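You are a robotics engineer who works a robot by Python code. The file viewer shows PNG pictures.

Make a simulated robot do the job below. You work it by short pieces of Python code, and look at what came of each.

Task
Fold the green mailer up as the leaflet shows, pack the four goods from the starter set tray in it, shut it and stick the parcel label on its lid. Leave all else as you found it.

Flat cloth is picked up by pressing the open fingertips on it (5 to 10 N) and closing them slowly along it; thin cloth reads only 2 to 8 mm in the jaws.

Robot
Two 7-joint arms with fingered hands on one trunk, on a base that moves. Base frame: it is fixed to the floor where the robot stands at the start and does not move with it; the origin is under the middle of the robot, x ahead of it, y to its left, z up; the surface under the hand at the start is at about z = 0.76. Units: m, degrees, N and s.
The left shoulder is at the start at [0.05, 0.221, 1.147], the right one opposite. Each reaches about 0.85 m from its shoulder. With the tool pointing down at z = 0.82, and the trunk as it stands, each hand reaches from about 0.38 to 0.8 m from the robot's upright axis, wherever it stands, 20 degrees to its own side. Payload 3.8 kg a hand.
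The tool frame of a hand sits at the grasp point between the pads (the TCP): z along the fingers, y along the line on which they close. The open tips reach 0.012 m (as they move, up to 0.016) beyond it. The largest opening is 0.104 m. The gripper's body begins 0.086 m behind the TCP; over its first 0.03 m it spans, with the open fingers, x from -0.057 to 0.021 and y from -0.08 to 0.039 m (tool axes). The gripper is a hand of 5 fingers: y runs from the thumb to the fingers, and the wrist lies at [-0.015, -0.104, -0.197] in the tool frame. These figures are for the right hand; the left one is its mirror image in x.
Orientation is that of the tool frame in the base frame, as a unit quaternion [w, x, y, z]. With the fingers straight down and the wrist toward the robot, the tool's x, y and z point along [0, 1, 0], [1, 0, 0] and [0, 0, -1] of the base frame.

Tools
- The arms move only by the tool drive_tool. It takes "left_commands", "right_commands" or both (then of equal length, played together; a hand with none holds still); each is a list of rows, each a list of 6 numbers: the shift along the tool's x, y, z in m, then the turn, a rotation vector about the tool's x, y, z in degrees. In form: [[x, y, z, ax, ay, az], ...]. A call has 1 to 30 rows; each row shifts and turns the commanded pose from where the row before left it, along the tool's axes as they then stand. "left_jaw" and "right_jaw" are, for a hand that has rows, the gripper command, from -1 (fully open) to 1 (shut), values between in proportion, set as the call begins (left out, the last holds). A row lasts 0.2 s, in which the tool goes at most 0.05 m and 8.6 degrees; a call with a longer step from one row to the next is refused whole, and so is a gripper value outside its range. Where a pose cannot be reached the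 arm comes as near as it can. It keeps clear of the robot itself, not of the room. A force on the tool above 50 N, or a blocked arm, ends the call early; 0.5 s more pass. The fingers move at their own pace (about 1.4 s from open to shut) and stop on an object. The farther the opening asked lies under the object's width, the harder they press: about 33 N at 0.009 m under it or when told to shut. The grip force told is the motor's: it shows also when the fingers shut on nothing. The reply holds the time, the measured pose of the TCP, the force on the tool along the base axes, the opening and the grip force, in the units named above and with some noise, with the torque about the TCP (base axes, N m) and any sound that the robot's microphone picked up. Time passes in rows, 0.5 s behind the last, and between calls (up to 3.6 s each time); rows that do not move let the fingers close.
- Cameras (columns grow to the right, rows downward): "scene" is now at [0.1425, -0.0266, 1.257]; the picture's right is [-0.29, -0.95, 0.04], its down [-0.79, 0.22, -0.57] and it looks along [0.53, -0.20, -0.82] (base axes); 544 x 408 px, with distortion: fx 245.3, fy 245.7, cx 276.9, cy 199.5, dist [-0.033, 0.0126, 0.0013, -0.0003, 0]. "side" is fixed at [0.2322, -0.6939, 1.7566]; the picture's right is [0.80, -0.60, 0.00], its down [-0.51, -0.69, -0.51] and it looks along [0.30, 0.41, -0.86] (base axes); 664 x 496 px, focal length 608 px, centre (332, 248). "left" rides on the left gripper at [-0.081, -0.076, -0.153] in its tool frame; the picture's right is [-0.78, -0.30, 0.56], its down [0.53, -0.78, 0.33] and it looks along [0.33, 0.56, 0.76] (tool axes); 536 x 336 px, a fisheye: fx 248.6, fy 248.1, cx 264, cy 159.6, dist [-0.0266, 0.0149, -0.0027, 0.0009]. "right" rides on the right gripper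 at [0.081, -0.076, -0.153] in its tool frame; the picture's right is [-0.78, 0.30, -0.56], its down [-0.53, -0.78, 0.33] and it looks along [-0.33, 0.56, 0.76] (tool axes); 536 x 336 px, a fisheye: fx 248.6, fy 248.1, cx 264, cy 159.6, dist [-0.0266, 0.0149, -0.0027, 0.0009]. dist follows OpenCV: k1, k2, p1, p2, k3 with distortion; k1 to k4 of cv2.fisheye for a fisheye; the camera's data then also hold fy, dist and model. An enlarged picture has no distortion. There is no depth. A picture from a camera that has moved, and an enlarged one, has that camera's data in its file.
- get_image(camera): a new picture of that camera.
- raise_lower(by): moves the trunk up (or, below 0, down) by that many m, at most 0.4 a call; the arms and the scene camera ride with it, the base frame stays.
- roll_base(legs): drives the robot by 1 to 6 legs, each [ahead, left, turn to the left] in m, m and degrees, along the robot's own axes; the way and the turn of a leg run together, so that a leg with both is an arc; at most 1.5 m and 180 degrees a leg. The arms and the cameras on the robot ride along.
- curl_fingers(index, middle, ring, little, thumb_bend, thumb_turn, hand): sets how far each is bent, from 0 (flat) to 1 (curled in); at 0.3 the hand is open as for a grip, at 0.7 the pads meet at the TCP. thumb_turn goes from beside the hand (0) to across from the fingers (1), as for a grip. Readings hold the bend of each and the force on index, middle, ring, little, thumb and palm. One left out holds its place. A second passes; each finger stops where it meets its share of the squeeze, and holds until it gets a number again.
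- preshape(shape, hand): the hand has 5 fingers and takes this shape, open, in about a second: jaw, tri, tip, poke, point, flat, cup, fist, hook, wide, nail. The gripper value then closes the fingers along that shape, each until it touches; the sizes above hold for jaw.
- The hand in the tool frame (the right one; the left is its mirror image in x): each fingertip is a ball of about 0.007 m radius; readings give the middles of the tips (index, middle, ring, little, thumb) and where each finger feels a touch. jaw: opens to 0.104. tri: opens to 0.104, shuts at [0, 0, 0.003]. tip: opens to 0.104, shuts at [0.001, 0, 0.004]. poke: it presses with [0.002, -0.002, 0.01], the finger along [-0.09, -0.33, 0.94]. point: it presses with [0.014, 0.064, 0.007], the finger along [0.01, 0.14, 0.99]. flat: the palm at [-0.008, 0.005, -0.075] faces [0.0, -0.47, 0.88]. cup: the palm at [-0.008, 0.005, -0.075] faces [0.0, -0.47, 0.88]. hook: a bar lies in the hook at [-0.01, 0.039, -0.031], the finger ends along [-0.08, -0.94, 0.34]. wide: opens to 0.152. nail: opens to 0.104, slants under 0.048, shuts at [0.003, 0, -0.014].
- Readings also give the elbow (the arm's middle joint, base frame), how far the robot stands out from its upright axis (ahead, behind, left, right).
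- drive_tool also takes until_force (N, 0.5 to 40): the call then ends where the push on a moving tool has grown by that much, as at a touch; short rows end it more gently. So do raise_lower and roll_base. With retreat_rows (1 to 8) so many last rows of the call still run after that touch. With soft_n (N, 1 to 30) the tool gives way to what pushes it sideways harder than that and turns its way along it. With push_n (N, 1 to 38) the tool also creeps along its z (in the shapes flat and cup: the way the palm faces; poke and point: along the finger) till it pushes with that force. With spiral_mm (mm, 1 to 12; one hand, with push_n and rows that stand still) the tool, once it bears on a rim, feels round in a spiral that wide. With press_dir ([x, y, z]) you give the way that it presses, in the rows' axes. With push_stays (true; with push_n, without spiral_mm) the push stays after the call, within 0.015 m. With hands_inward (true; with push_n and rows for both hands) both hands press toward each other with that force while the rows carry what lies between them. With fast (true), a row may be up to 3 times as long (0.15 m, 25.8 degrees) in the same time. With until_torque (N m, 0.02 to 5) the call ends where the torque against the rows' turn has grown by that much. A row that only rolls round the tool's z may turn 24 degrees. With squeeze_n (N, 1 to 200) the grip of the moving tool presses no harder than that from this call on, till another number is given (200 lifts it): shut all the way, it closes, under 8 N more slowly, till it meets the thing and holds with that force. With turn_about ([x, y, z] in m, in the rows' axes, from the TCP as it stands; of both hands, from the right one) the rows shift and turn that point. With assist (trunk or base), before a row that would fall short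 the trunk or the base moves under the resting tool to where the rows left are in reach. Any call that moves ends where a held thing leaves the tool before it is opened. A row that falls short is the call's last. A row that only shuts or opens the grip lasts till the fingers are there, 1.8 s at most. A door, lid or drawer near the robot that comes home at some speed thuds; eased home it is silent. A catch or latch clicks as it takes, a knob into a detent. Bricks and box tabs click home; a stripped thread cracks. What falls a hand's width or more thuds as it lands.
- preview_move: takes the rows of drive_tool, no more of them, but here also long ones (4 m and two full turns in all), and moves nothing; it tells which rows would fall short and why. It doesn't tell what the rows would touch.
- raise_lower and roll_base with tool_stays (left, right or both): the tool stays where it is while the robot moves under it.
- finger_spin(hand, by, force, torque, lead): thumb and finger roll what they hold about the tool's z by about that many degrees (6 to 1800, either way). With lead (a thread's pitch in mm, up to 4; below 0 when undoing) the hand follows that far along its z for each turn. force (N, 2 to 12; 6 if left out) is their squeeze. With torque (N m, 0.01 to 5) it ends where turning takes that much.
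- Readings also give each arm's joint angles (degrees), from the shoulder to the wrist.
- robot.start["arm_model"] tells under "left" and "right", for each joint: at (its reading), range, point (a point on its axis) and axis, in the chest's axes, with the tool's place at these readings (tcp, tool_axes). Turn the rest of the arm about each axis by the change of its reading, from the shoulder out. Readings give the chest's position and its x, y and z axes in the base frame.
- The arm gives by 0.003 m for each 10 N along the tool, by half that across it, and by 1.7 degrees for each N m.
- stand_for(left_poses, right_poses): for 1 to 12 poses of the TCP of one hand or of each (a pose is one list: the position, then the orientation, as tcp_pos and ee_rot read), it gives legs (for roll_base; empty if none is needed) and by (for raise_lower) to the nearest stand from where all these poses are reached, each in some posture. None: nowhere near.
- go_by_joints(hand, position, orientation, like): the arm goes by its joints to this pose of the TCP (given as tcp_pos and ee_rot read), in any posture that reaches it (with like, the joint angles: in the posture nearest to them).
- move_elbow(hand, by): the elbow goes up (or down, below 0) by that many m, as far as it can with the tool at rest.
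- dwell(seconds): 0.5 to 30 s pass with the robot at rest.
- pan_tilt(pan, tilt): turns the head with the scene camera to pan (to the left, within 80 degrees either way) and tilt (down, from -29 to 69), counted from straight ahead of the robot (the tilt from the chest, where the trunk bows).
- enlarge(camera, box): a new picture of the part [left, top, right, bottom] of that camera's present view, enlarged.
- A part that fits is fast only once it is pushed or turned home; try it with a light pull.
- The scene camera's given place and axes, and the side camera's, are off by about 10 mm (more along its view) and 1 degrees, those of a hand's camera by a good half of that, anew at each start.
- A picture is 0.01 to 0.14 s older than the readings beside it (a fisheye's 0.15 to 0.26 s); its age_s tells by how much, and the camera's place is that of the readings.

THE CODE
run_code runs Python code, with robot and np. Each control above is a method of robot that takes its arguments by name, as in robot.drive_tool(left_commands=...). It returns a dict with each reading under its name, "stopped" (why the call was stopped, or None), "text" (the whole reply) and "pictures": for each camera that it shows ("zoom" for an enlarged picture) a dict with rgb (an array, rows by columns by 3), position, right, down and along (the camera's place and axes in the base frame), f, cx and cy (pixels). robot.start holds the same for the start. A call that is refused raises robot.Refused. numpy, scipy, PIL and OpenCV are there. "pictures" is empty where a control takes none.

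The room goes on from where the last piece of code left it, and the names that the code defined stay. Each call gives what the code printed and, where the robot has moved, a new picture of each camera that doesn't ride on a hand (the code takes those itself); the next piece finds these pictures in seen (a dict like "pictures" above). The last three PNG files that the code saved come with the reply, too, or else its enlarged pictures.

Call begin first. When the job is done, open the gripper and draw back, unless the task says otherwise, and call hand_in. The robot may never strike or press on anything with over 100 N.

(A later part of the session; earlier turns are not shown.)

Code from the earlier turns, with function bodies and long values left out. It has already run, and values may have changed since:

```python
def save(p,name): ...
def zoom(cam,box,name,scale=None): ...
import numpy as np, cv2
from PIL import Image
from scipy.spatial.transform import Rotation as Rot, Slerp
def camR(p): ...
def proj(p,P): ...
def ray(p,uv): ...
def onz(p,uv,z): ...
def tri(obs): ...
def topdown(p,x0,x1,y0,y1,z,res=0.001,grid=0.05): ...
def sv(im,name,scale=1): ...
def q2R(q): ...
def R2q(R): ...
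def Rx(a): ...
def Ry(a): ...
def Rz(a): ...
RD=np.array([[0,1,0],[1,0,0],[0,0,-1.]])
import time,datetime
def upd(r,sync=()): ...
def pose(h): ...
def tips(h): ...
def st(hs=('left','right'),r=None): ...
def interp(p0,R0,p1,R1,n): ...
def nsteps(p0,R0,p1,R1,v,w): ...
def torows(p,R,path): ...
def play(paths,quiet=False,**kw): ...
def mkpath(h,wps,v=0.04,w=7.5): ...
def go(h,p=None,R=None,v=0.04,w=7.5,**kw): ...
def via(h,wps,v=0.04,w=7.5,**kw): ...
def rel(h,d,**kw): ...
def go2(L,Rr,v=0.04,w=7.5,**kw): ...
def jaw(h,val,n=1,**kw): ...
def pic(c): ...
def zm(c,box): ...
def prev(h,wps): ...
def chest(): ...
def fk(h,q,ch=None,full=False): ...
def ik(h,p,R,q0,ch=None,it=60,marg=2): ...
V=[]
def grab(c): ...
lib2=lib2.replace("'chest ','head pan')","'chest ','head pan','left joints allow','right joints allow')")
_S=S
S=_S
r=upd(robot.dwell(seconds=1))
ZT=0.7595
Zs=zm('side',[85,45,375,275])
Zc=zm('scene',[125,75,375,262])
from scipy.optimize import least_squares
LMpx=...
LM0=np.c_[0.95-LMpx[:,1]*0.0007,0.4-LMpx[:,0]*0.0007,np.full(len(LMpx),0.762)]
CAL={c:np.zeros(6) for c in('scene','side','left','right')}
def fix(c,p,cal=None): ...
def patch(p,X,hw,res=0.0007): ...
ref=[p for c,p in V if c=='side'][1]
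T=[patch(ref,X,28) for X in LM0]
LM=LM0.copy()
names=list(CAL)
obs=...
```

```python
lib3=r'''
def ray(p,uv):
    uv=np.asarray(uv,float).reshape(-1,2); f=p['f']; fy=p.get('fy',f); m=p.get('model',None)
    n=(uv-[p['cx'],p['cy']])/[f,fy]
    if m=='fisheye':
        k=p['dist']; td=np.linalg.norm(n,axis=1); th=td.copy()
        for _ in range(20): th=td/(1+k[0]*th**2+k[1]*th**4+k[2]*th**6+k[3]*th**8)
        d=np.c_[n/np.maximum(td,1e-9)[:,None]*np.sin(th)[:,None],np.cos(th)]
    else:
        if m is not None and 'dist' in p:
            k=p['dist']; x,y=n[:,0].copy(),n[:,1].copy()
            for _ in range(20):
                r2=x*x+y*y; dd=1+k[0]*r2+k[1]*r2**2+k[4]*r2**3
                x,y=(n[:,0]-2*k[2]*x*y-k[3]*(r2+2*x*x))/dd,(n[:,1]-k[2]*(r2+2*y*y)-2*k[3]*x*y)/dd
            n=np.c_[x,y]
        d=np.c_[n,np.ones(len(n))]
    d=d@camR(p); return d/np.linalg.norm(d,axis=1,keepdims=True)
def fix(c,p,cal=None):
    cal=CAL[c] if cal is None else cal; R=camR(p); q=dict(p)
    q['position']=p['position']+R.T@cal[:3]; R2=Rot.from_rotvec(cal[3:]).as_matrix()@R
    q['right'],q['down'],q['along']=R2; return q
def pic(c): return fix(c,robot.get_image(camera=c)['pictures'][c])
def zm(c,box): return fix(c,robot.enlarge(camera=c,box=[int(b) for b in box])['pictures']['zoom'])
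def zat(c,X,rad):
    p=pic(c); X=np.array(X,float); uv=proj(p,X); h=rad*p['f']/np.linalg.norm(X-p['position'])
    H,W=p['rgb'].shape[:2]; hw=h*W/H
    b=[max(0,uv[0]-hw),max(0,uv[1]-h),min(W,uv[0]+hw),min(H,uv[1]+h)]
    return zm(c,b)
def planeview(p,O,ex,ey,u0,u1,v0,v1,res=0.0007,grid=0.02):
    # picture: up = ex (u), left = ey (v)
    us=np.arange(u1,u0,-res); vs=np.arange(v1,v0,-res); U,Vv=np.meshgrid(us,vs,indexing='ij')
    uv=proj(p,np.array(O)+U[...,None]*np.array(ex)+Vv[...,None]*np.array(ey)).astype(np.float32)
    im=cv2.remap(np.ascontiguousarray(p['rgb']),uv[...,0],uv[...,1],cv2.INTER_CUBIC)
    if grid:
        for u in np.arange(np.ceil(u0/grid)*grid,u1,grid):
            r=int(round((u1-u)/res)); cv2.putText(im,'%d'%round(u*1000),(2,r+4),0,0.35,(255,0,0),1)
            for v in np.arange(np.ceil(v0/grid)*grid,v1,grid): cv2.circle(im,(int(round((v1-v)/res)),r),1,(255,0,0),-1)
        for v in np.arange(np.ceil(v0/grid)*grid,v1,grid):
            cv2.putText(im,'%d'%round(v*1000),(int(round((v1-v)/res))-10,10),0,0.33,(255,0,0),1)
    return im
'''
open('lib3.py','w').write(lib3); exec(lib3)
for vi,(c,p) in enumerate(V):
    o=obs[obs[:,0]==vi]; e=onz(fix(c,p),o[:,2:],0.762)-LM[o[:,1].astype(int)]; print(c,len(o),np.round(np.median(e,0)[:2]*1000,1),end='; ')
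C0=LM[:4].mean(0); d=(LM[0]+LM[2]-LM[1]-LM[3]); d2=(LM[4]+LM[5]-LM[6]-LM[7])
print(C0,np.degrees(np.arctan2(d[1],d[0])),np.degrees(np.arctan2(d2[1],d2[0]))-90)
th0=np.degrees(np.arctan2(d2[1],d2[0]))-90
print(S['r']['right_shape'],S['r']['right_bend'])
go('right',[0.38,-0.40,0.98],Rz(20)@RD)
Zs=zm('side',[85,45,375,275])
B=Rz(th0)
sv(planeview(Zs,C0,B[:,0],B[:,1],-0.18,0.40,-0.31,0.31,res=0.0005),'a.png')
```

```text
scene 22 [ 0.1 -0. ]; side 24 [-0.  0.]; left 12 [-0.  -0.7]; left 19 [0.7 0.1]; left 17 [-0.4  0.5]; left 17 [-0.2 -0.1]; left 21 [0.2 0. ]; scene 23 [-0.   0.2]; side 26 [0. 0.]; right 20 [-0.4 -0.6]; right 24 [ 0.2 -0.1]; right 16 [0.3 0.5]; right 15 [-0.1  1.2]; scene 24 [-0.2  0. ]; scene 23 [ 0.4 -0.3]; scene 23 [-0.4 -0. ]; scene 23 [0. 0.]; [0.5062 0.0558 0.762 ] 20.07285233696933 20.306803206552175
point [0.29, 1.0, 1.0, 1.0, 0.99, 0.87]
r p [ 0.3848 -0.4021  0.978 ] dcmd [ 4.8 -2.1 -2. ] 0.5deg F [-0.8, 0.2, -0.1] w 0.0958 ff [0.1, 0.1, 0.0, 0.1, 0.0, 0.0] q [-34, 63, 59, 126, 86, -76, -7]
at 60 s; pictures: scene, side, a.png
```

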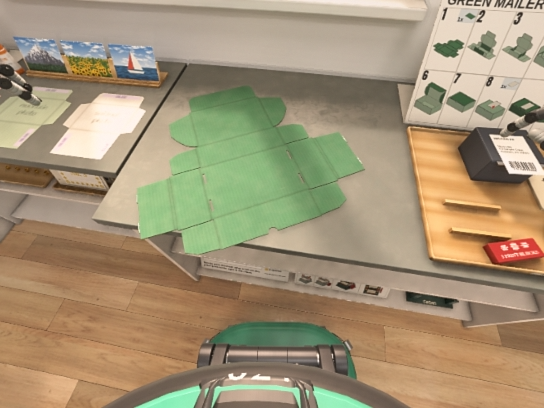

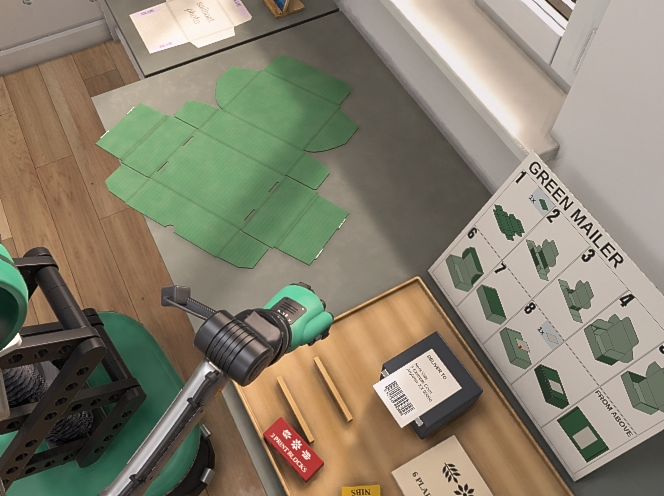

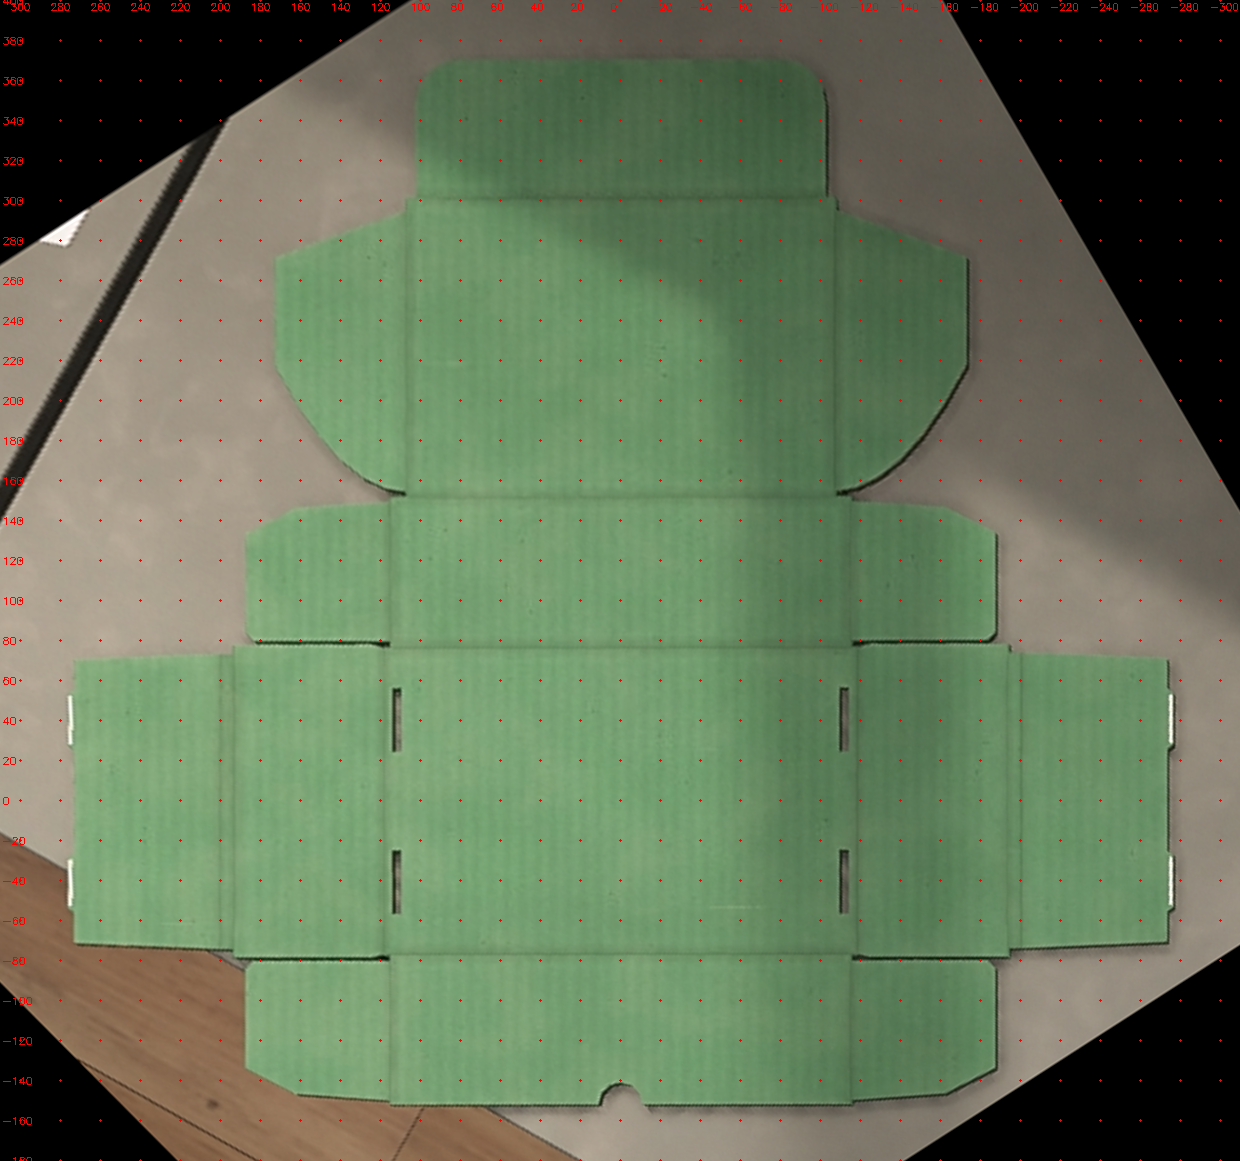

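```python
ps=pic('side'); pc=pic('scene')
for nm,uv in [('FL',(92,97)),('F2',(222,395))]: print(nm,onz(ps,uv,ZT))
for nm,uv in [('FL',(93,218)),('F2',(300,253)),('F3',(520,287)),('BL',(187,64)),('BR',(398,84)),('trayFL',(429,259)),('trayBL',(407,126))]: print(nm,onz(pc,uv,ZT))
upd(robot.preshape(shape='nail',hand='right'))
go('right',[0.42,-0.12,1.0],Rz(80)@RD)
ims=[]
for j in (-1,0.1,0.5,1):
    jaw('right',j,n=4); print(S['r']['right_fingertips'][0],S['r']['right_fingertips'][4],S['r']['right_bend'])
    ims.append(zat('scene',pose('right')[0]+[0,0,0.04],0.075)['rgb'])
ims=[cv2.resize(i,(544,408)) for i in ims]
sv(np.vstack([np.hstack(ims[:2]),np.hstack(ims[2:])]),'a.png')
```

```text
FL [0.3991 0.4181 0.7595]
F2 [ 0.2729 -0.338   0.7595]
FL [0.3957 0.4151 0.7595]
F2 [ 0.3167 -0.0543  0.7595]
F3 [ 0.2493 -0.4797  0.7595]
BL [1.0178 0.3243 0.7595]
BR [ 0.8953 -0.404   0.7595]
trayFL [ 0.3044 -0.3188  0.7595]
trayBL [ 0.6947 -0.3787  0.7595]
r p [ 0.4195 -0.1198  0.998 ] dcmd [-0.5  0.2 -2. ] 0.6deg F [-1.0, -1.1, 0.4] w 0.0961 ff [0.0, 0.1, 0.0, 0.0, 0.0, 0.1] q [-42, 121, 53, 118, 130, -49, -40]
r p [ 0.4199 -0.1194  0.9979] dcmd [-0.1  0.6 -2.1] 0.6deg F [1.2, 0.1, 0.3] w 0.0961 ff [0.1, 0.1, 0.0, 0.0, 0.0, 0.0] q [-42, 121, 53, 118, 130, -49, -40]
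[0.0002, 0.0569, 0.0026] [-0.0001, -0.059, 0.0006] [0.31, 0.93, 0.95, 0.96, 0.35, 0.97]
r p [ 0.4199 -0.1194  0.9979] dcmd [-0.1  0.6 -2.1] 0.6deg F [0.1, 1.6, 0.8] w 0.0464 ff [0.1, 0.0, 0.0, 0.0, 0.1, 0.0] q [-42, 121, 53, 118, 130, -49, -40]
[0.0011, 0.0295, -0.0142] [0.0011, -0.0308, -0.0141] [0.61, 0.93, 0.95, 0.96, 0.39, 1.0]
r p [ 0.4199 -0.1194  0.9979] dcmd [-0.1  0.6 -2.1] 0.6deg F [0.2, 0.3, -0.2] w 0.0268 ff [0.0, 0.0, 0.0, 0.1, 0.0, 0.1] q [-42, 121, 53, 118, 130, -49, -40]
[0.002, 0.0195, -0.0135] [0.002, -0.0206, -0.0153] [0.71, 0.93, 0.95, 0.96, 0.5, 1.0]
r p [ 0.4199 -0.1194  0.998 ] dcmd [-0.1  0.6 -2. ] 0.6deg F [0.6, 0.4, 0.0] w 0.0 ff [0.0, 0.1, 0.0, 0.1, 0.0, 0.0] q [-42, 121, 53, 118, 130, -49, -40]
[0.0042, 0.0035, -0.0145] [0.0016, -0.0057, -0.0151] [0.77, 0.97, 0.98, 1.0, 0.51, 1.0]
at 75 s; pictures: scene, side, a.png
```

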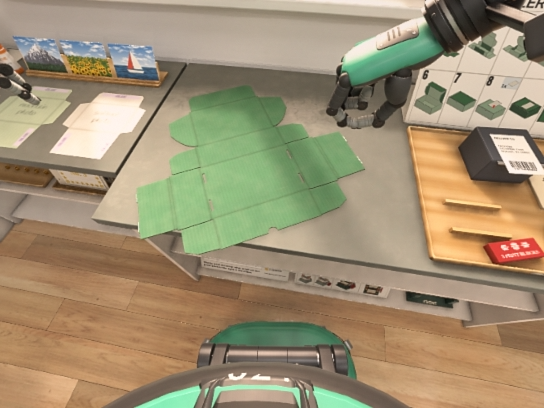

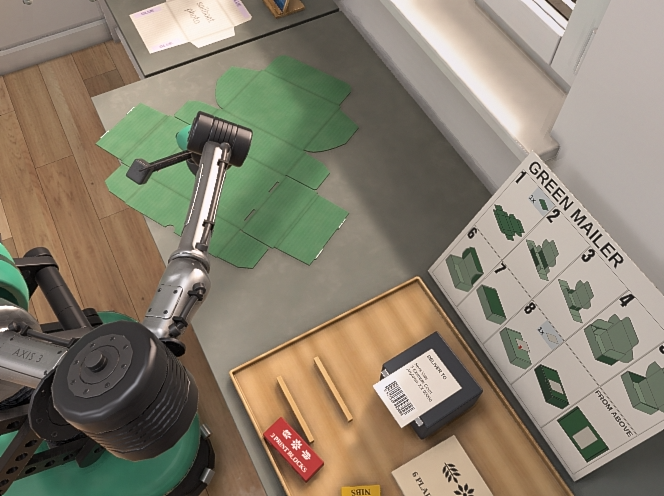

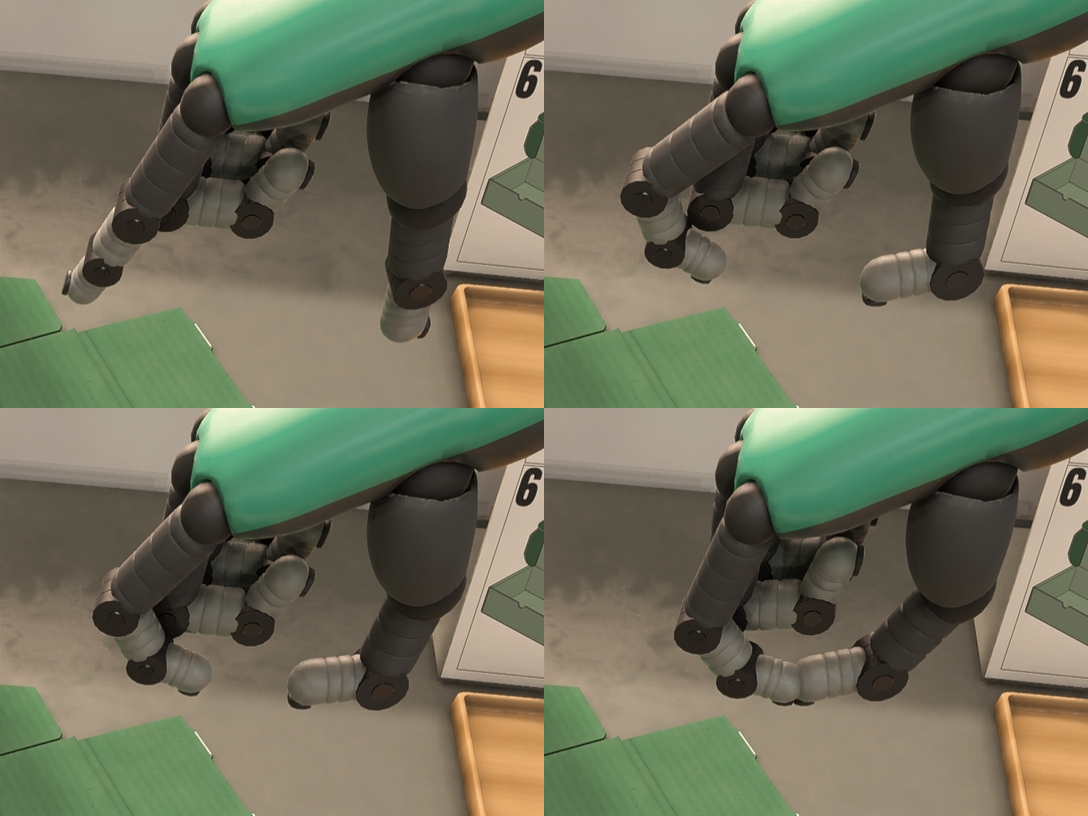

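```python
lib4=r'''
TA=-9.4; TR=Rz(TA); TO=np.array([0.333,0.03,0.7595])
OFF={'R':np.eye(3),'t':np.zeros(3)}   # correction of the robot's own readings (odometry), in W
def b2w(p): return TR.T@(np.array(p,float)-TO)
def r2w(p): return OFF['R']@b2w(p)+OFF['t']
def r2wR(R): return OFF['R']@TR.T@R
def w2r(p): return TR@(OFF['R'].T@(np.array(p,float)-OFF['t']))+TO
def w2rR(R): return TR@OFF['R'].T@R
def pose(h):
    r=S['r']; return r2w(r[h+'_tcp_pos']),r2wR(q2R(r[h+'_ee_rot']))
def force(h): return r2wR(np.array(S['r'][h+'_force']))
def upd(r,sync=()):
    S['r']=r
    for h in ('left','right'):
        if h in sync or h not in S['cmd']: S['cmd'][h]=pose(h)
    return r
def chest():
    r=S['r']; return r2w(r['chest position']),r2wR(np.array(r['chest axes']).T)
def toW(c,p):
    q=dict(p); f,g=(b2w,lambda R:TR.T@R) if c=='side' else (r2w,r2wR)
    q['position']=f(p['position'])
    for k in('right','down','along'): q[k]=g(np.array(p[k]))
    return q
def pic(c): return toW(c,fix(c,robot.get_image(camera=c)['pictures'][c]))
def zm(c,box): return toW(c,fix(c,robot.enlarge(camera=c,box=[int(b) for b in box])['pictures']['zoom']))
def st(hs=('left','right'),r=None):
    r=r or S['r']
    if isinstance(hs,str): hs=(hs,)
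    for h in hs:
        cp,cR=S['cmd'][h]; p,R=pose(h)
        print(h[0],'p',np.round(p*1000,1),'dcmd',np.round((p-cp)*1000,1),'%.1fdeg'%np.degrees(Rot.from_matrix(cR.T@R).magnitude()),'F',np.round(force(h),1),'w',r[h+'_width'],'ff',r[h+'_finger forces'],'q',np.round(r[h+'_joint angles']).astype(int).tolist())
    ex=[l for l in r['text'].split('\n') if not (l.startswith(('left_','right_','clock','trunk travel','robot x','stands out','chest ','head pan','left joints allow','right joints allow')))]
    if ex or r['stopped']: print('  !!',ex if ex else r['stopped'])
def base():
    x,y,a=S['r']['robot x, y, heading']; return np.r_[r2w([x,y,0])[:2],a-TA+np.degrees(np.arctan2(OFF['R'][1,0],OFF['R'][0,0]))]
def roll_to(x,y,a,**kw):
    b=base(); d=Rz(b[2]).T@np.array([x-b[0],y-b[1],0]); legs=[]
    if np.linalg.norm(d)>0.003: legs.append([float(d[0]),float(d[1]),0.])
    if abs(a-b[2])>0.5: legs.append([0.,0.,float(a-b[2])])
    if legs:
        r=upd(robot.roll_base(legs=legs,**kw)); upd(robot.dwell(seconds=0.5),sync=('left','right')); print('base',base(),r['stopped'])
def gj(h,p,R,like=None):
    kw={} if like is None else {'like':[float(x) for x in like]}
    upd(robot.go_by_joints(hand=h,position=[float(x) for x in w2r(p)],orientation=R2q(w2rR(R)),**kw)); S['cmd'][h]=(np.array(p,float),R); st(h)
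def shape(h,s): upd(robot.preshape(shape=s,hand=h))
def curl(h,**kw): upd(robot.curl_fingers(hand=h,**kw))
def wait(t=0.5): return upd(robot.dwell(seconds=t))
def head(p,t): upd(robot.pan_tilt(pan=p,tilt=t))
def ft(h,i=0): return np.array(S['r'][h+'_fingertips'][i])
def H(yaw,pitch=0,roll=0): return Rz(yaw)@Ry(pitch)@Rx(roll)@RD   # pitch>0: fingers swing back toward the wrist (wrist higher)
def at(h,P,R,off): return (np.array(P,float)-R@np.array(off),R)
'''
open('lib4.py','w').write(lib4); exec(lib4)
upd(S['r'],sync=('left','right')); st(); print(base())
shape('right','point'); shape('left','point')
go2(([0.05,0.30,0.22],H(-25)),([0.08,-0.30,0.22],H(25)))
roll_to(-0.42,0.0,0.0)
st()
ps=pic('side'); pc=pic('scene')
sv(np.hstack([topdown(p,-0.2,0.66,-0.4,0.42,0.002,res=0.0013) for p in (ps,pc)]),'a.png')
```

```text
l p [ 24.1 379.  258.6] dcmd [0. 0. 0.] 0.0deg F [-0.3 -0.   0.8] w 0.0953 ff [0.0, 0.0, 0.0, 0.1, 0.0, 0.0] q [9, 59, 32, 116, 82, -95, -16]
r p [ 110.1 -133.2  238.5] dcmd [0. 0. 0.] 0.0deg F [0.5 0.5 0. ] w 0.0 ff [0.0, 0.1, 0.0, 0.1, 0.0, 0.0] q [-42, 121, 53, 118, 130, -49, -40]
[-0.3225 -0.0852  9.2   ]
l p [ 50.2 301.2 220.5] dcmd [0.2 1.2 0.5] 0.4deg F [-0.2  0.2 -0.3] w 0.0 ff [0.0, 0.1, 0.1, 0.0, 0.1, 0.1] q [11, 58, 18, 123, 78, -87, -9]
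r p [  84.  -283.2  222.9] dcmd [ 4.  16.8  2.9] 7.0deg F [ 0.2 -0.5 -0.5] w 0.0957 ff [0.0, 0.0, 0.0, 0.1, 0.0, 0.0] q [-26, 73, 47, 144, 78, -73, 20]
  !! ['right hand out of reach, approached as far as the arm can: row 9 (row 9: joint 4 at its end (1 is at the shoulder); short by 0.019 m and 7.0 degrees)']
base [-0.4171  0.0007  0.1   ] None
l p [ 10.5 321.4 220.6] dcmd [0. 0. 0.] 0.0deg F [-0.  -0.3  0.2] w 0.0 ff [0.0, 0.0, 0.0, 0.0, 0.0, 0.0] q [11, 58, 18, 123, 78, -87, -9]
r p [ -50.  -261.1  224.1] dcmd [0. 0. 0.] 0.0deg F [ 0.6 -0.2  0.5] w 0.0957 ff [0.1, 0.1, 0.0, 0.0, 0.0, 0.0] q [-26, 73, 47, 144, 78, -73, 20]
at 86 s; pictures: scene, side, a.png
```

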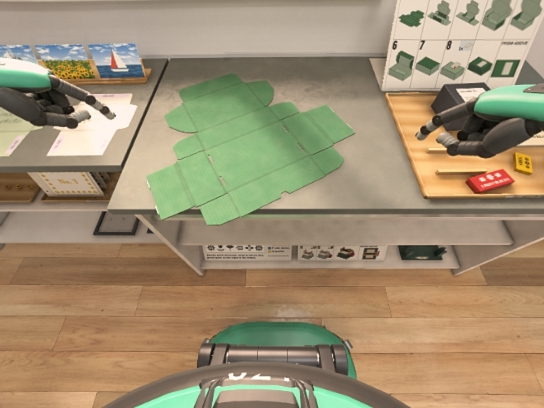

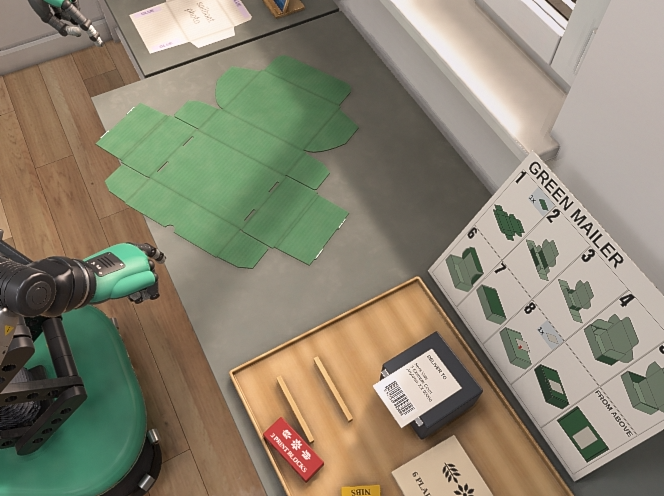

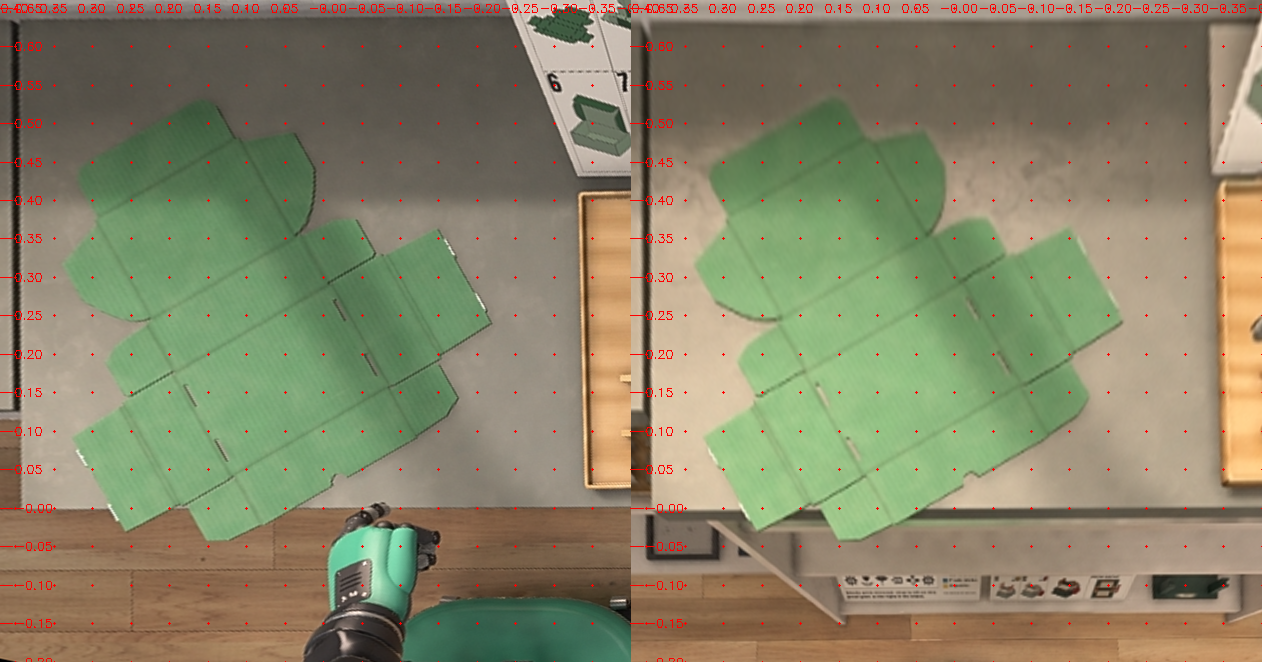

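```python
lib5=r'''
def _m(pts,s): return np.array([(u,s*v) for u,v in pts],float)/1000
PAN={}  # name: (parent, polygon(u,v), hinge point, hinge axis)
PAN['base']=(None,_m([(-76.5,-118),(76.5,-118),(76.5,118),(-76.5,118)],1),None,None)
PAN['F']=('base',_m([(-76.5,-115),(-76.5,115),(-152,115),(-152,10),(-144,7),(-141.5,0),(-144,-7),(-152,-10),(-152,-115)],1),(-.0765,0),(0,1))
PAN['B']=('base',_m([(76.5,-115),(152.5,-115),(152.5,115),(76.5,115)],1),(.0765,0),(0,-1))
PAN['lid']=('B',_m([(152.5,-107),(302,-107),(302,107),(152.5,107)],1),(.1525,0),(0,-1))
PAN['T']=('lid',_m([(302,-103),(348,-103),(364,-97),(371,-81),(371,81),(364,97),(348,103),(302,103)],1),(.302,0),(0,-1))
for nm,s in(('L',1),('R',-1)):
    PAN['eF'+nm]=('F',_m([(-80,115),(-80,187),(-134,187),(-147,162),(-150,115)],s),(0,s*.115),(s,0))
    PAN['eB'+nm]=('B',_m([(80,115),(80,187),(133,187),(146,162),(150,115)],s),(0,s*.115),(s,0))
    PAN['o'+nm]=('base',_m([(-78,118),(78,118),(78,194),(-78,194)],s),(0,s*.118),(s,0))
    PAN['s'+nm]=('o'+nm,_m([(-74,194),(74,194),(74,200.5),(-74,200.5)],s),(0,s*.194),(s,0))
    PAN['i'+nm]=('s'+nm,_m([(-74,200.5),(74,200.5),(71,274),(-71,274)],s),(0,s*.2005),(s,0))
    PAN['d'+nm]=('lid',_m([(154,107),(157,121),(167,138),(188,155),(217,173),(271,173),(296,107)],s),(0,s*.107),(s,0))
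BX=dict(x=0.1665,y=0.054,th=29.7,**{k:0. for k in PAN if k!='base'})
def ang(b,k):
    if k[0] in 'si' and 'r'+k[1] in b: return b['r'+k[1]]/2
    return b[k]
def frames(b=None):
    b=b or BX; Fm={}
    for k,(par,poly,hp,ha) in PAN.items():
        if par is None: Fm[k]=(Rz(b['th'])@Ry(b.get('pitch',0))@Rx(b.get('roll',0)),np.array([b['x'],b['y'],b.get('z',0.0015)]))
        else:
            R,t=Fm[par]; Q=Rot.from_rotvec(np.array([*ha,0.])*np.radians(ang(b,k))).as_matrix(); o=np.array([*hp,0.])
            Fm[k]=(R@Q,R@(o-Q@o)+t)
    return Fm
def bp(u,v,w=0,k='base',b=None):
    R,t=frames(b)[k]; return R@(np.array([u,v,w],float)/1000)+t
def inb(P,k='base',b=None):
    R,t=frames(b)[k]; return np.round((np.array(P)-t)@R*1000,1)
def polys(b=None):
    Fm=frames(b); return {k:np.c_[PAN[k][1],np.zeros(len(PAN[k][1]))]@Fm[k][0].T+Fm[k][1] for k in PAN}
def samples(step=0.006):
    out={}
    for k in PAN:
        P=PAN[k][1]; a=[];d=[]
        for p,q in zip(P,np.roll(P,-1,0)):
            n=max(1,int(np.linalg.norm(q-p)/step))
            for t in (np.arange(n)+0.5)/n: a.append([*(p+(q-p)*t),0]); d.append([*((q-p)/np.linalg.norm(q-p)),0])
        out[k]=(np.array(a),np.array(d))
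    return out
from matplotlib.path import Path as _Path
def visible(P,cam,Fm):
    vis=np.ones(len(P),bool)
    for k,(R,t) in Fm.items():
        a=(P-t)@R; c=(cam-t)@R; m=(a[:,2]*c[2]<0)&(np.abs(a[:,2])>0.0025)
        if m.any():
            s=a[m,2]/(a[m,2]-c[2]); X=a[m]+(c-a[m])*s[:,None]
            vis[np.where(m)[0][_Path(PAN[k][1]).contains_points(X[:,:2])]]=False
    return vis
def wpts(SM,b):
    Fm=frames(b); return np.vstack([SM[k][0]@Fm[k][0].T+Fm[k][1] for k in PAN]),np.vstack([SM[k][1]@Fm[k][0].T for k in PAN]),Fm
SMd=samples(0.004); SMf=samples(0.006)
def over(p,b=None,sc=1.5,col=(255,0,255)):
    im=np.array(Image.fromarray(p['rgb']).resize((int(p['rgb'].shape[1]*sc),int(p['rgb'].shape[0]*sc)),Image.LANCZOS))
    P,D,Fm=wpts(SMd,b); v=visible(P,p['position'],Fm)
    for u in (proj(p,P[v])+0.5)*sc-0.5:
        if np.abs(u).max()<5000: cv2.circle(im,(int(round(u[0])),int(round(u[1]))),1 if sc>1.6 else 0,col,-1); cv2.circle(im,(int(round(u[0]))+1,int(round(u[1]))),0,col,-1)
    return im
from scipy.optimize import least_squares
from scipy.ndimage import map_coordinates
def fit(ps,keys,b=None,rng=(10,6,4,3),verbose=True):
    b=dict(b or BX); G=[]
    for p in ps:
        im=cv2.GaussianBlur(p['rgb'].astype(np.float32),(0,0),0.9); s=im.sum(-1)+30
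        G.append(np.stack([np.log(s)*0.35,(im[...,1]-0.5*(im[...,0]+im[...,2]))/s*2.5],0))
    sc=np.array([0.001 if k in 'xyz' else 0.5 for k in keys])
    for rr in rng:
        P,D,Fm=wpts(SMf,b); M=[]
        for p,g in zip(ps,G):
            v=visible(P,p['position'],Fm); uv=proj(p,P); t=proj(p,P+D*0.001)-uv; n=np.c_[-t[:,1],t[:,0]]; n/=np.maximum(1e-9,np.linalg.norm(n,axis=1))[:,None]
            Hh,W=g.shape[1:]; pm=p['f']/np.linalg.norm(P.mean(0)-p['position'])/1000; R_=max(2,rr*pm)
            v&=(uv[:,0]>R_)&(uv[:,0]<W-R_)&(uv[:,1]>R_)&(uv[:,1]<Hh-R_); idx=np.where(v)[0]
            if not len(idx): continue
            s=np.arange(-R_-0.5,R_+0.51,0.5); Q=uv[idx,None]+n[idx,None]*s[None,:,None]
            pr=np.stack([map_coordinates(c,[Q[...,1],Q[...,0]],order=1,mode='nearest') for c in g],-1)
            gr=np.linalg.norm(pr[:,2:]-pr[:,:-2],axis=-1); j=gr.argmax(1); mx=gr.max(1); ok=(mx>0.012)&(j>0)&(j<gr.shape[1]-1)
            M.append((p,idx[ok],(uv[idx]+n[idx]*s[1:-1][j][:,None])[ok],n[idx][ok],np.minimum(1,mx[ok]/0.05)/pm))
        x0=np.array([b[k] for k in keys])
        def res(x):
            bb=dict(b,**dict(zip(keys,x0+x*sc))); P=wpts(SMf,bb)[0]
            return np.concatenate([((proj(p,P[i])-q)*n).sum(1)*w for p,i,q,n,w in M]+[x*0.05])
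        s=least_squares(res,np.zeros(len(keys)),loss='cauchy',f_scale=max(0.8,rr/4),diff_step=1e-3,max_nfev=15)
        b.update(zip(keys,[float(x) for x in x0+s.x*sc]))
    if verbose: print('fit',{k:round(b[k],4 if k in 'xyz' else 1) for k in keys},'med %.2f'%np.median(np.abs(s.fun)))
    return b
def look(rad=0.2,c=None,cams=('side','scene')):
    c=bp(0,0,40) if c is None else c
    return [zat(k,c,rad) for k in cams]
def show(ps,name='a.png',b=None,ov=True,h=560):
    ims=[over(p,b,h/p['rgb'].shape[0]) if ov else np.array(Image.fromarray(p['rgb']).resize((int(p['rgb'].shape[1]*h/p['rgb'].shape[0]),h),Image.LANCZOS)) for p in ps]
    hh=min(i.shape[0] for i in ims); sv(np.hstack([i[:hh] for i in ims]),name)
'''
open('lib5.py','w').write(lib5)
try:
    exec(lib5)
except Exception as e: print('ERR',e)
oL=ft('left'); oR=ft('right'); print(oL,oR)
ps=look(0.28,bp(100,0)); BX=fit(ps,['x','y','th']); show(ps)
```

```text
ERR No module named 'matplotlib'
[-0.0146  0.0636 -0.0002] [0.0139 0.0631 0.0001]
Traceback (most recent call last):
  File "code16", line 101, in <module>
    ps=look(0.28,bp(100,0)); BX=fit(ps,['x','y','th']); show(ps)
       ^^^^
NameError: name 'look' is not defined
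at 86 s; pictures: none, as the robot has not moved
```

```python
lib5=lib5.replace("from matplotlib.path import Path as _Path","""class _Path:
    def __init__(s,P): s.P=P
    def contains_points(s,X):
        a=s.P[None]; b=np.roll(s.P,-1,0)[None]; x=X[:,None,0]; y=X[:,None,1]
        c=((a[...,1]>y)!=(b[...,1]>y))&(x<(b[...,0]-a[...,0])*(y-a[...,1])/(b[...,1]-a[...,1]+1e-12)+a[...,0])
        return c.sum(1)%2==1""")
open('lib5.py','w').write(lib5); exec(lib5)
t=time.time()
ps=look(0.28,bp(100,0)); BX=fit(ps,['x','y','th']); show(ps); print(time.time()-t)
fit(ps[:1],['x','y','th']);fit(ps[1:],['x','y','th'])
```

```text
fit {'x': 0.1666, 'y': 0.0536, 'th': 29.8} med 0.36
2.887606382369995
fit {'x': 0.1667, 'y': 0.0537, 'th': 29.7} med 0.36
fit {'x': 0.1664, 'y': 0.0536, 'th': 29.8} med 0.39
at 86 s; pictures: a.png
```

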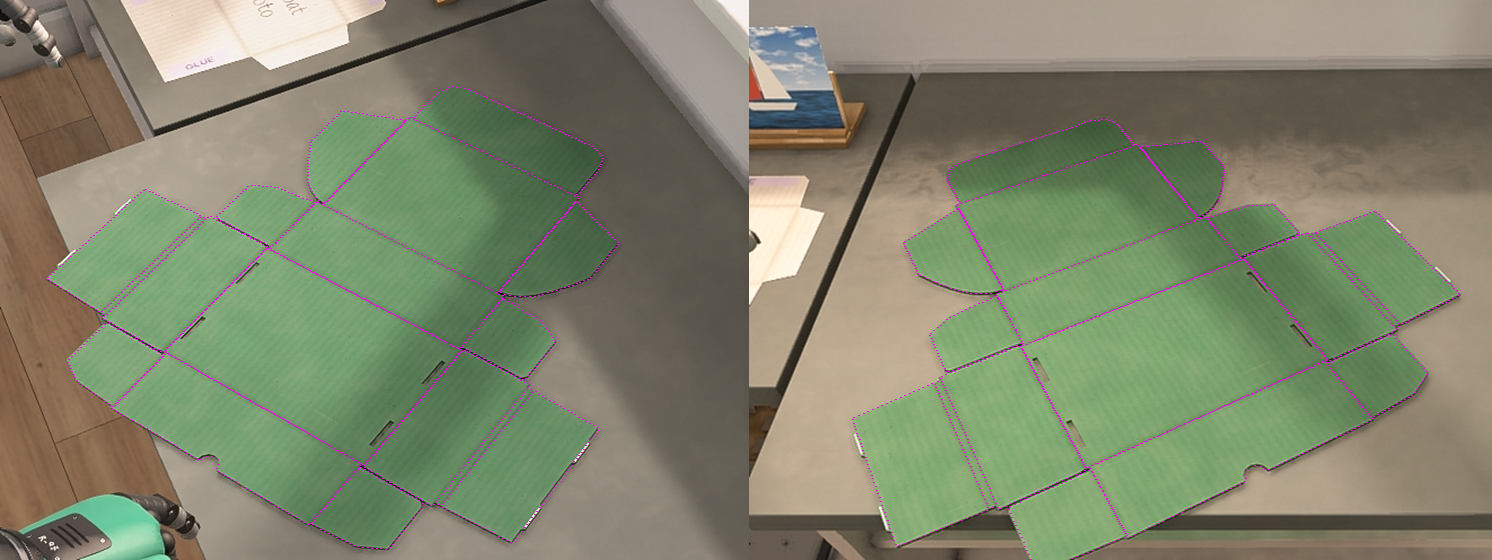

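```python
RL=H(-25); RR=H(25)
gL=(215,0); gR=(-50,-50)
go2(at('left',bp(*gL,80),RL,oL),at('right',bp(*gR,80),RR,oR))
go2(at('left',bp(*gL,14),RL,oL),at('right',bp(*gR,14),RR,oR),v=0.015)
r=play({h:[S['cmd'][h]]*6 for h in('left','right')},push_n=4)
print(inb(tips('left')[0]),inb(tips('right')[0]))
```

```text
l p [300.2 199.   81.1] dcmd [-1.6 -1.4 -0.2] 0.1deg F [-1.   0.7 -0.8] w 0.0 ff [0.1, 0.0, 0.0, 0.0, 0.0, 0.0] q [68, 17, -33, 44, 47, -61, -18]
r p [ 96.7 -52.4  81.1] dcmd [-0.1  1.4 -0.5] 0.3deg F [-1.5 -1.2 -0.5] w 0.0957 ff [0.1, 0.1, 0.1, 0.0, 0.0, 0.0] q [-65, 146, 52, 108, 54, -38, 73]
l p [302.2 199.5  52.5] dcmd [ 0.4 -0.9 37.2] 0.1deg F [ 0.  -0.2 -0.2] w 0.0 ff [0.0, 0.1, 0.0, 0.1, 0.0, 0.0] q [66, 16, -32, 42, 47, -58, -20]
r p [ 96.7 -55.   62.7] dcmd [-0.  -1.2 47.1] 0.2deg F [-0.1  0.1 -0.8] w 0.0957 ff [0.0, 0.0, 0.0, 0.0, 0.0, 0.1] q [-67, 146, 51, 108, 50, -38, 75]
  !! ['right hand out of reach, approached as far as the arm can: row 2 (row 2: joint 1, 2 at its end (1 is at the shoulder); short by 0.008 m and 0.0 degrees)']
l p [302.6 199.1  51.3] dcmd [0. 0. 0.] 0.0deg F [ 0.2  0.1 -0.1] w 0.0 ff [0.0, 0.0, 0.1, 0.0, 0.0, 0.0] q [66, 16, -32, 41, 47, -57, -20]
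r p [ 96.6 -55.5  60. ] dcmd [0. 0. 0.] 0.0deg F [-0.4  0.  -0.8] w 0.0957 ff [0.0, 0.1, 0.0, 0.0, 0.1, 0.1] q [-67, 146, 51, 108, 50, -38, 75]
  !! ['right hand out of reach, approached as far as the arm can: row 2 (row 2: joint 1, 2 at its end (1 is at the shoulder); short by 0.0 m and 0.0 degrees)']
[215.1  -1.6  49.9] [-50.9 -51.4  58.2]
at 90 s; pictures: scene, side
```

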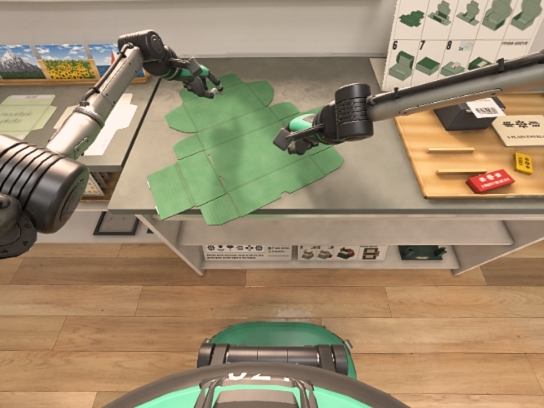

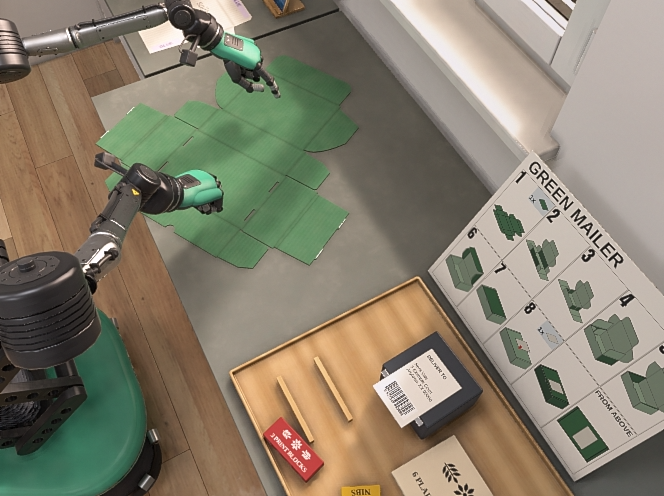

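```python
rel('right',[0,-0.05,0.08])
p,R=S['cmd']['right']
for q0 in ([50,30,-30,100,50,-70,0],[20,50,0,100,70,-70,0],[0,70,10,100,80,-50,0]):
    q,e=ik('right',p,R,q0); print(np.round(q),e,fk('right',q,full=True)[2][3])
r=upd(robot.move_elbow(hand='right',by=-0.3)); st('right'); print(r2w(r['right_elbow']),r2w(r['left_elbow']))
```

```text
r p [  96.4 -106.2  139.7] dcmd [-0.1 -0.7 -0.3] 0.3deg F [-1.2 -0.5 -0.4] w 0.0957 ff [0.0, 0.0, 0.0, 0.0, 0.0, 0.0] q [-52, 136, 47, 115, 67, -37, 59]
[ 43.  34. -34. 115.  39. -84.  21.] 3.4021395337034682e-06 [-0.2058 -0.3688  0.1958]
[ 44.  35. -35. 115.  40. -83.  22.] 7.147211313818529e-06 [-0.2045 -0.3736  0.2008]
[ 48.  40. -41. 115.  43. -80.  25.] 3.3436076411212017e-05 [-0.1996 -0.3896  0.2203]
r p [  95.9 -106.1  140.6] dcmd [-0.6 -0.6  0.6] 0.1deg F [-0.1 -0.7 -1.2] w 0.0957 ff [0.0, 0.1, 0.0, 0.0, 0.0, 0.0] q [-67, 130, 64, 114, 64, -46, 52]
  !! ['right hand out of reach, approached as far as the arm can: row 1']
[-0.1657 -0.4242  0.4301] [-0.1143  0.2807  0.2566]
at 92 s; pictures: scene, side
```

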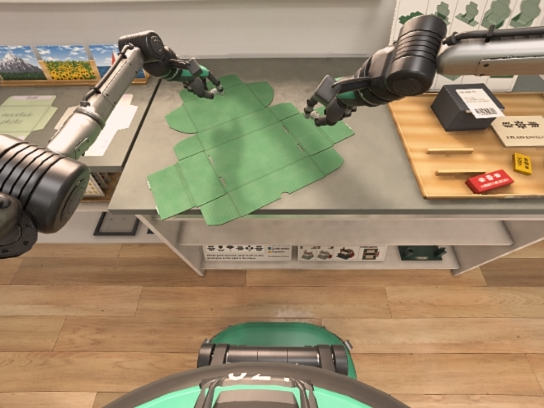

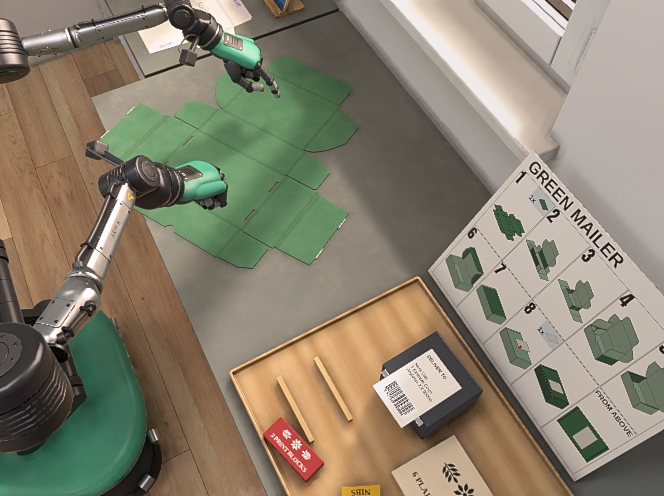

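```python
go('right',[0.05,-0.22,0.22],H(25))
p,R=np.array([0.06,-0.20,0.22]),H(25)
q,e=ik('right',p,R,[40,35,-30,110,45,-80,15]); print(q,e)
q0=np.array(S['r']['right_joint angles'])
for t in np.linspace(0,1,6): print(fk('right',q0+(q-q0)*t)[0])
gj('right',p,R,like=q)
```

```text
r p [  50.6 -222.   221.4] dcmd [ 0.6 -2.   1.4] 0.4deg F [-0.3 -0.7  0.5] w 0.0957 ff [0.0, 0.0, 0.0, 0.0, 0.1, 0.0] q [-40, 105, 51, 126, 83, -52, 28]
[ 40.0704  47.8446 -16.3589 123.8524  57.0929 -91.0038  16.0734] 1.9737644464256786e-05
[ 0.0492 -0.2209  0.2208]
[ 0.0462 -0.3026  0.2245]
[ 0.0368 -0.3382  0.2136]
[ 0.0369 -0.3261  0.1993]
[ 0.0481 -0.2749  0.1982]
[ 0.06 -0.2   0.22]
r p [  59.6 -200.   219.1] dcmd [-0.4  0.  -0.9] 0.1deg F [0.1 1.7 0. ] w 0.0957 ff [0.1, 0.0, 0.0, 0.1, 0.1, 0.0] q [44, 54, -22, 124, 61, -86, 20]
at 97 s; pictures: scene, side
```

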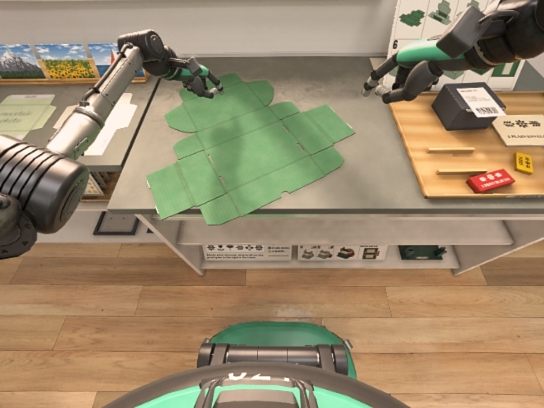

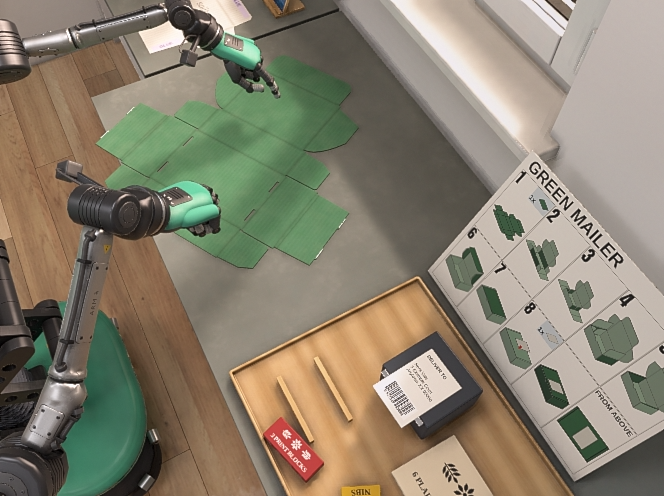

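```python
go('right',*at('right',bp(*gR,60),RR,oR))
r=go2(at('left',bp(*gL,13),RL,oL),at('right',bp(*gR,13),RR,oR),v=0.015)
if not r['stopped']:
    r=play({h:[S['cmd'][h]]*8 for h in('left','right')},push_n=4)
print(inb(tips('left')[0]),inb(tips('right')[0]))
```

```text
r p [ 98.8 -54.9  59. ] dcmd [ 2.1 -1.  -2.6] 0.1deg F [ 0.4 -0.3 -0.7] w 0.0957 ff [0.1, 0.0, 0.1, 0.1, 0.1, 0.0] q [42, 31, -46, 108, 30, -74, 27]
l p [301.3 200.3  13.6] dcmd [-0.5 -0.1 -0.7] 0.1deg F [-0.1  0.2 -0.9] w 0.0 ff [0.1, 0.0, 0.1, 0.0, 0.0, 0.1] q [66, 13, -32, 34, 48, -52, -25]
r p [ 96.  -54.3  14.3] dcmd [-0.8 -0.4 -0.3] 0.1deg F [ 0.2  0.6 -0.2] w 0.0957 ff [0.0, 0.0, 0.1, 0.0, 0.0, 0.0] q [39, 30, -48, 104, 27, -68, 26]
l p [303.  199.7   8. ] dcmd [0. 0. 0.] 0.0deg F [-0.1 -0.2  3.7] w 0.0954 ff [3.9, 0.0, 0.0, 0.1, 0.0, 0.0] q [67, 12, -31, 31, 48, -50, -26]
r p [ 97.2 -53.9   8.2] dcmd [0. 0. 0.] 0.0deg F [ 0.1 -1.6  3.3] w 0.0 ff [3.8, 0.1, 0.0, 0.0, 0.0, 0.0] q [38, 30, -48, 103, 26, -66, 26]
[215.9  -0.2   8.5] [-49.3 -51.6   7.9]
at 101 s; pictures: scene, side
```

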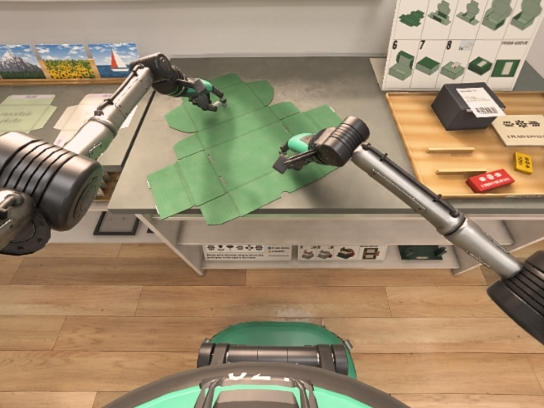

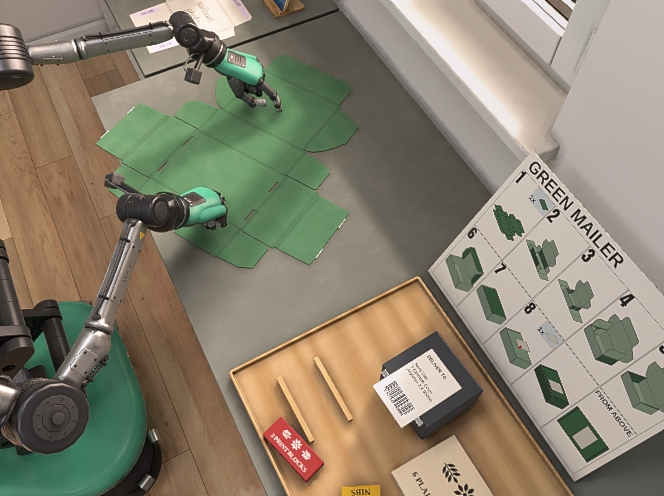

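```python
def slide(hs,tgt,n=20,push=4,turn=0):
    global BX
    b0=dict(BX); paths={}
    for h in hs:
        p,R=S['cmd'][h]; o=ft(h); loc=inb(p+R@o); paths[h]=[]
        for t in np.arange(1,n+1)/n:
            t=t*t*(3-2*t)*0.5+0.5*t
            b=dict(b0,**{k:b0[k]+(tgt[k]-b0[k])*t for k in tgt})
            R1=Rz(turn*(b['th']-b0['th']))@R
            paths[h].append(at(h,bp(*loc,b=b),R1,o))
    r=play(paths,push_n=push)
    if not r['stopped']: BX=dict(b0,**tgt)
    return r
slide(('left','right'),dict(x=0.125,y=-0.025,th=60),n=18)
ps=look(0.28,bp(100,0)); BX=fit(ps,['x','y','th'],rng=(16,10,6,3)); show(ps,h=400)
```

```text
l p [183.3 201.6   7.1] dcmd [0. 0. 0.] 0.0deg F [2.1 0.2 5.4] w 0.0954 ff [5.7, 0.1, 0.1, 0.0, 0.0, 0.0] q [38, 31, -29, 84, 42, -61, -4]
r p [  93.1 -129.8    7.7] dcmd [0. 0. 0.] 0.0deg F [-0.7  1.8  5.9] w 0.096 ff [5.5, 0.0, 0.0, 0.0, 0.0, 0.1] q [34, 42, -43, 107, 35, -60, 21]
fit {'x': 0.1214, 'y': -0.0212, 'th': 58.4} med 0.76
at 105 s; pictures: scene, side, a.png
```

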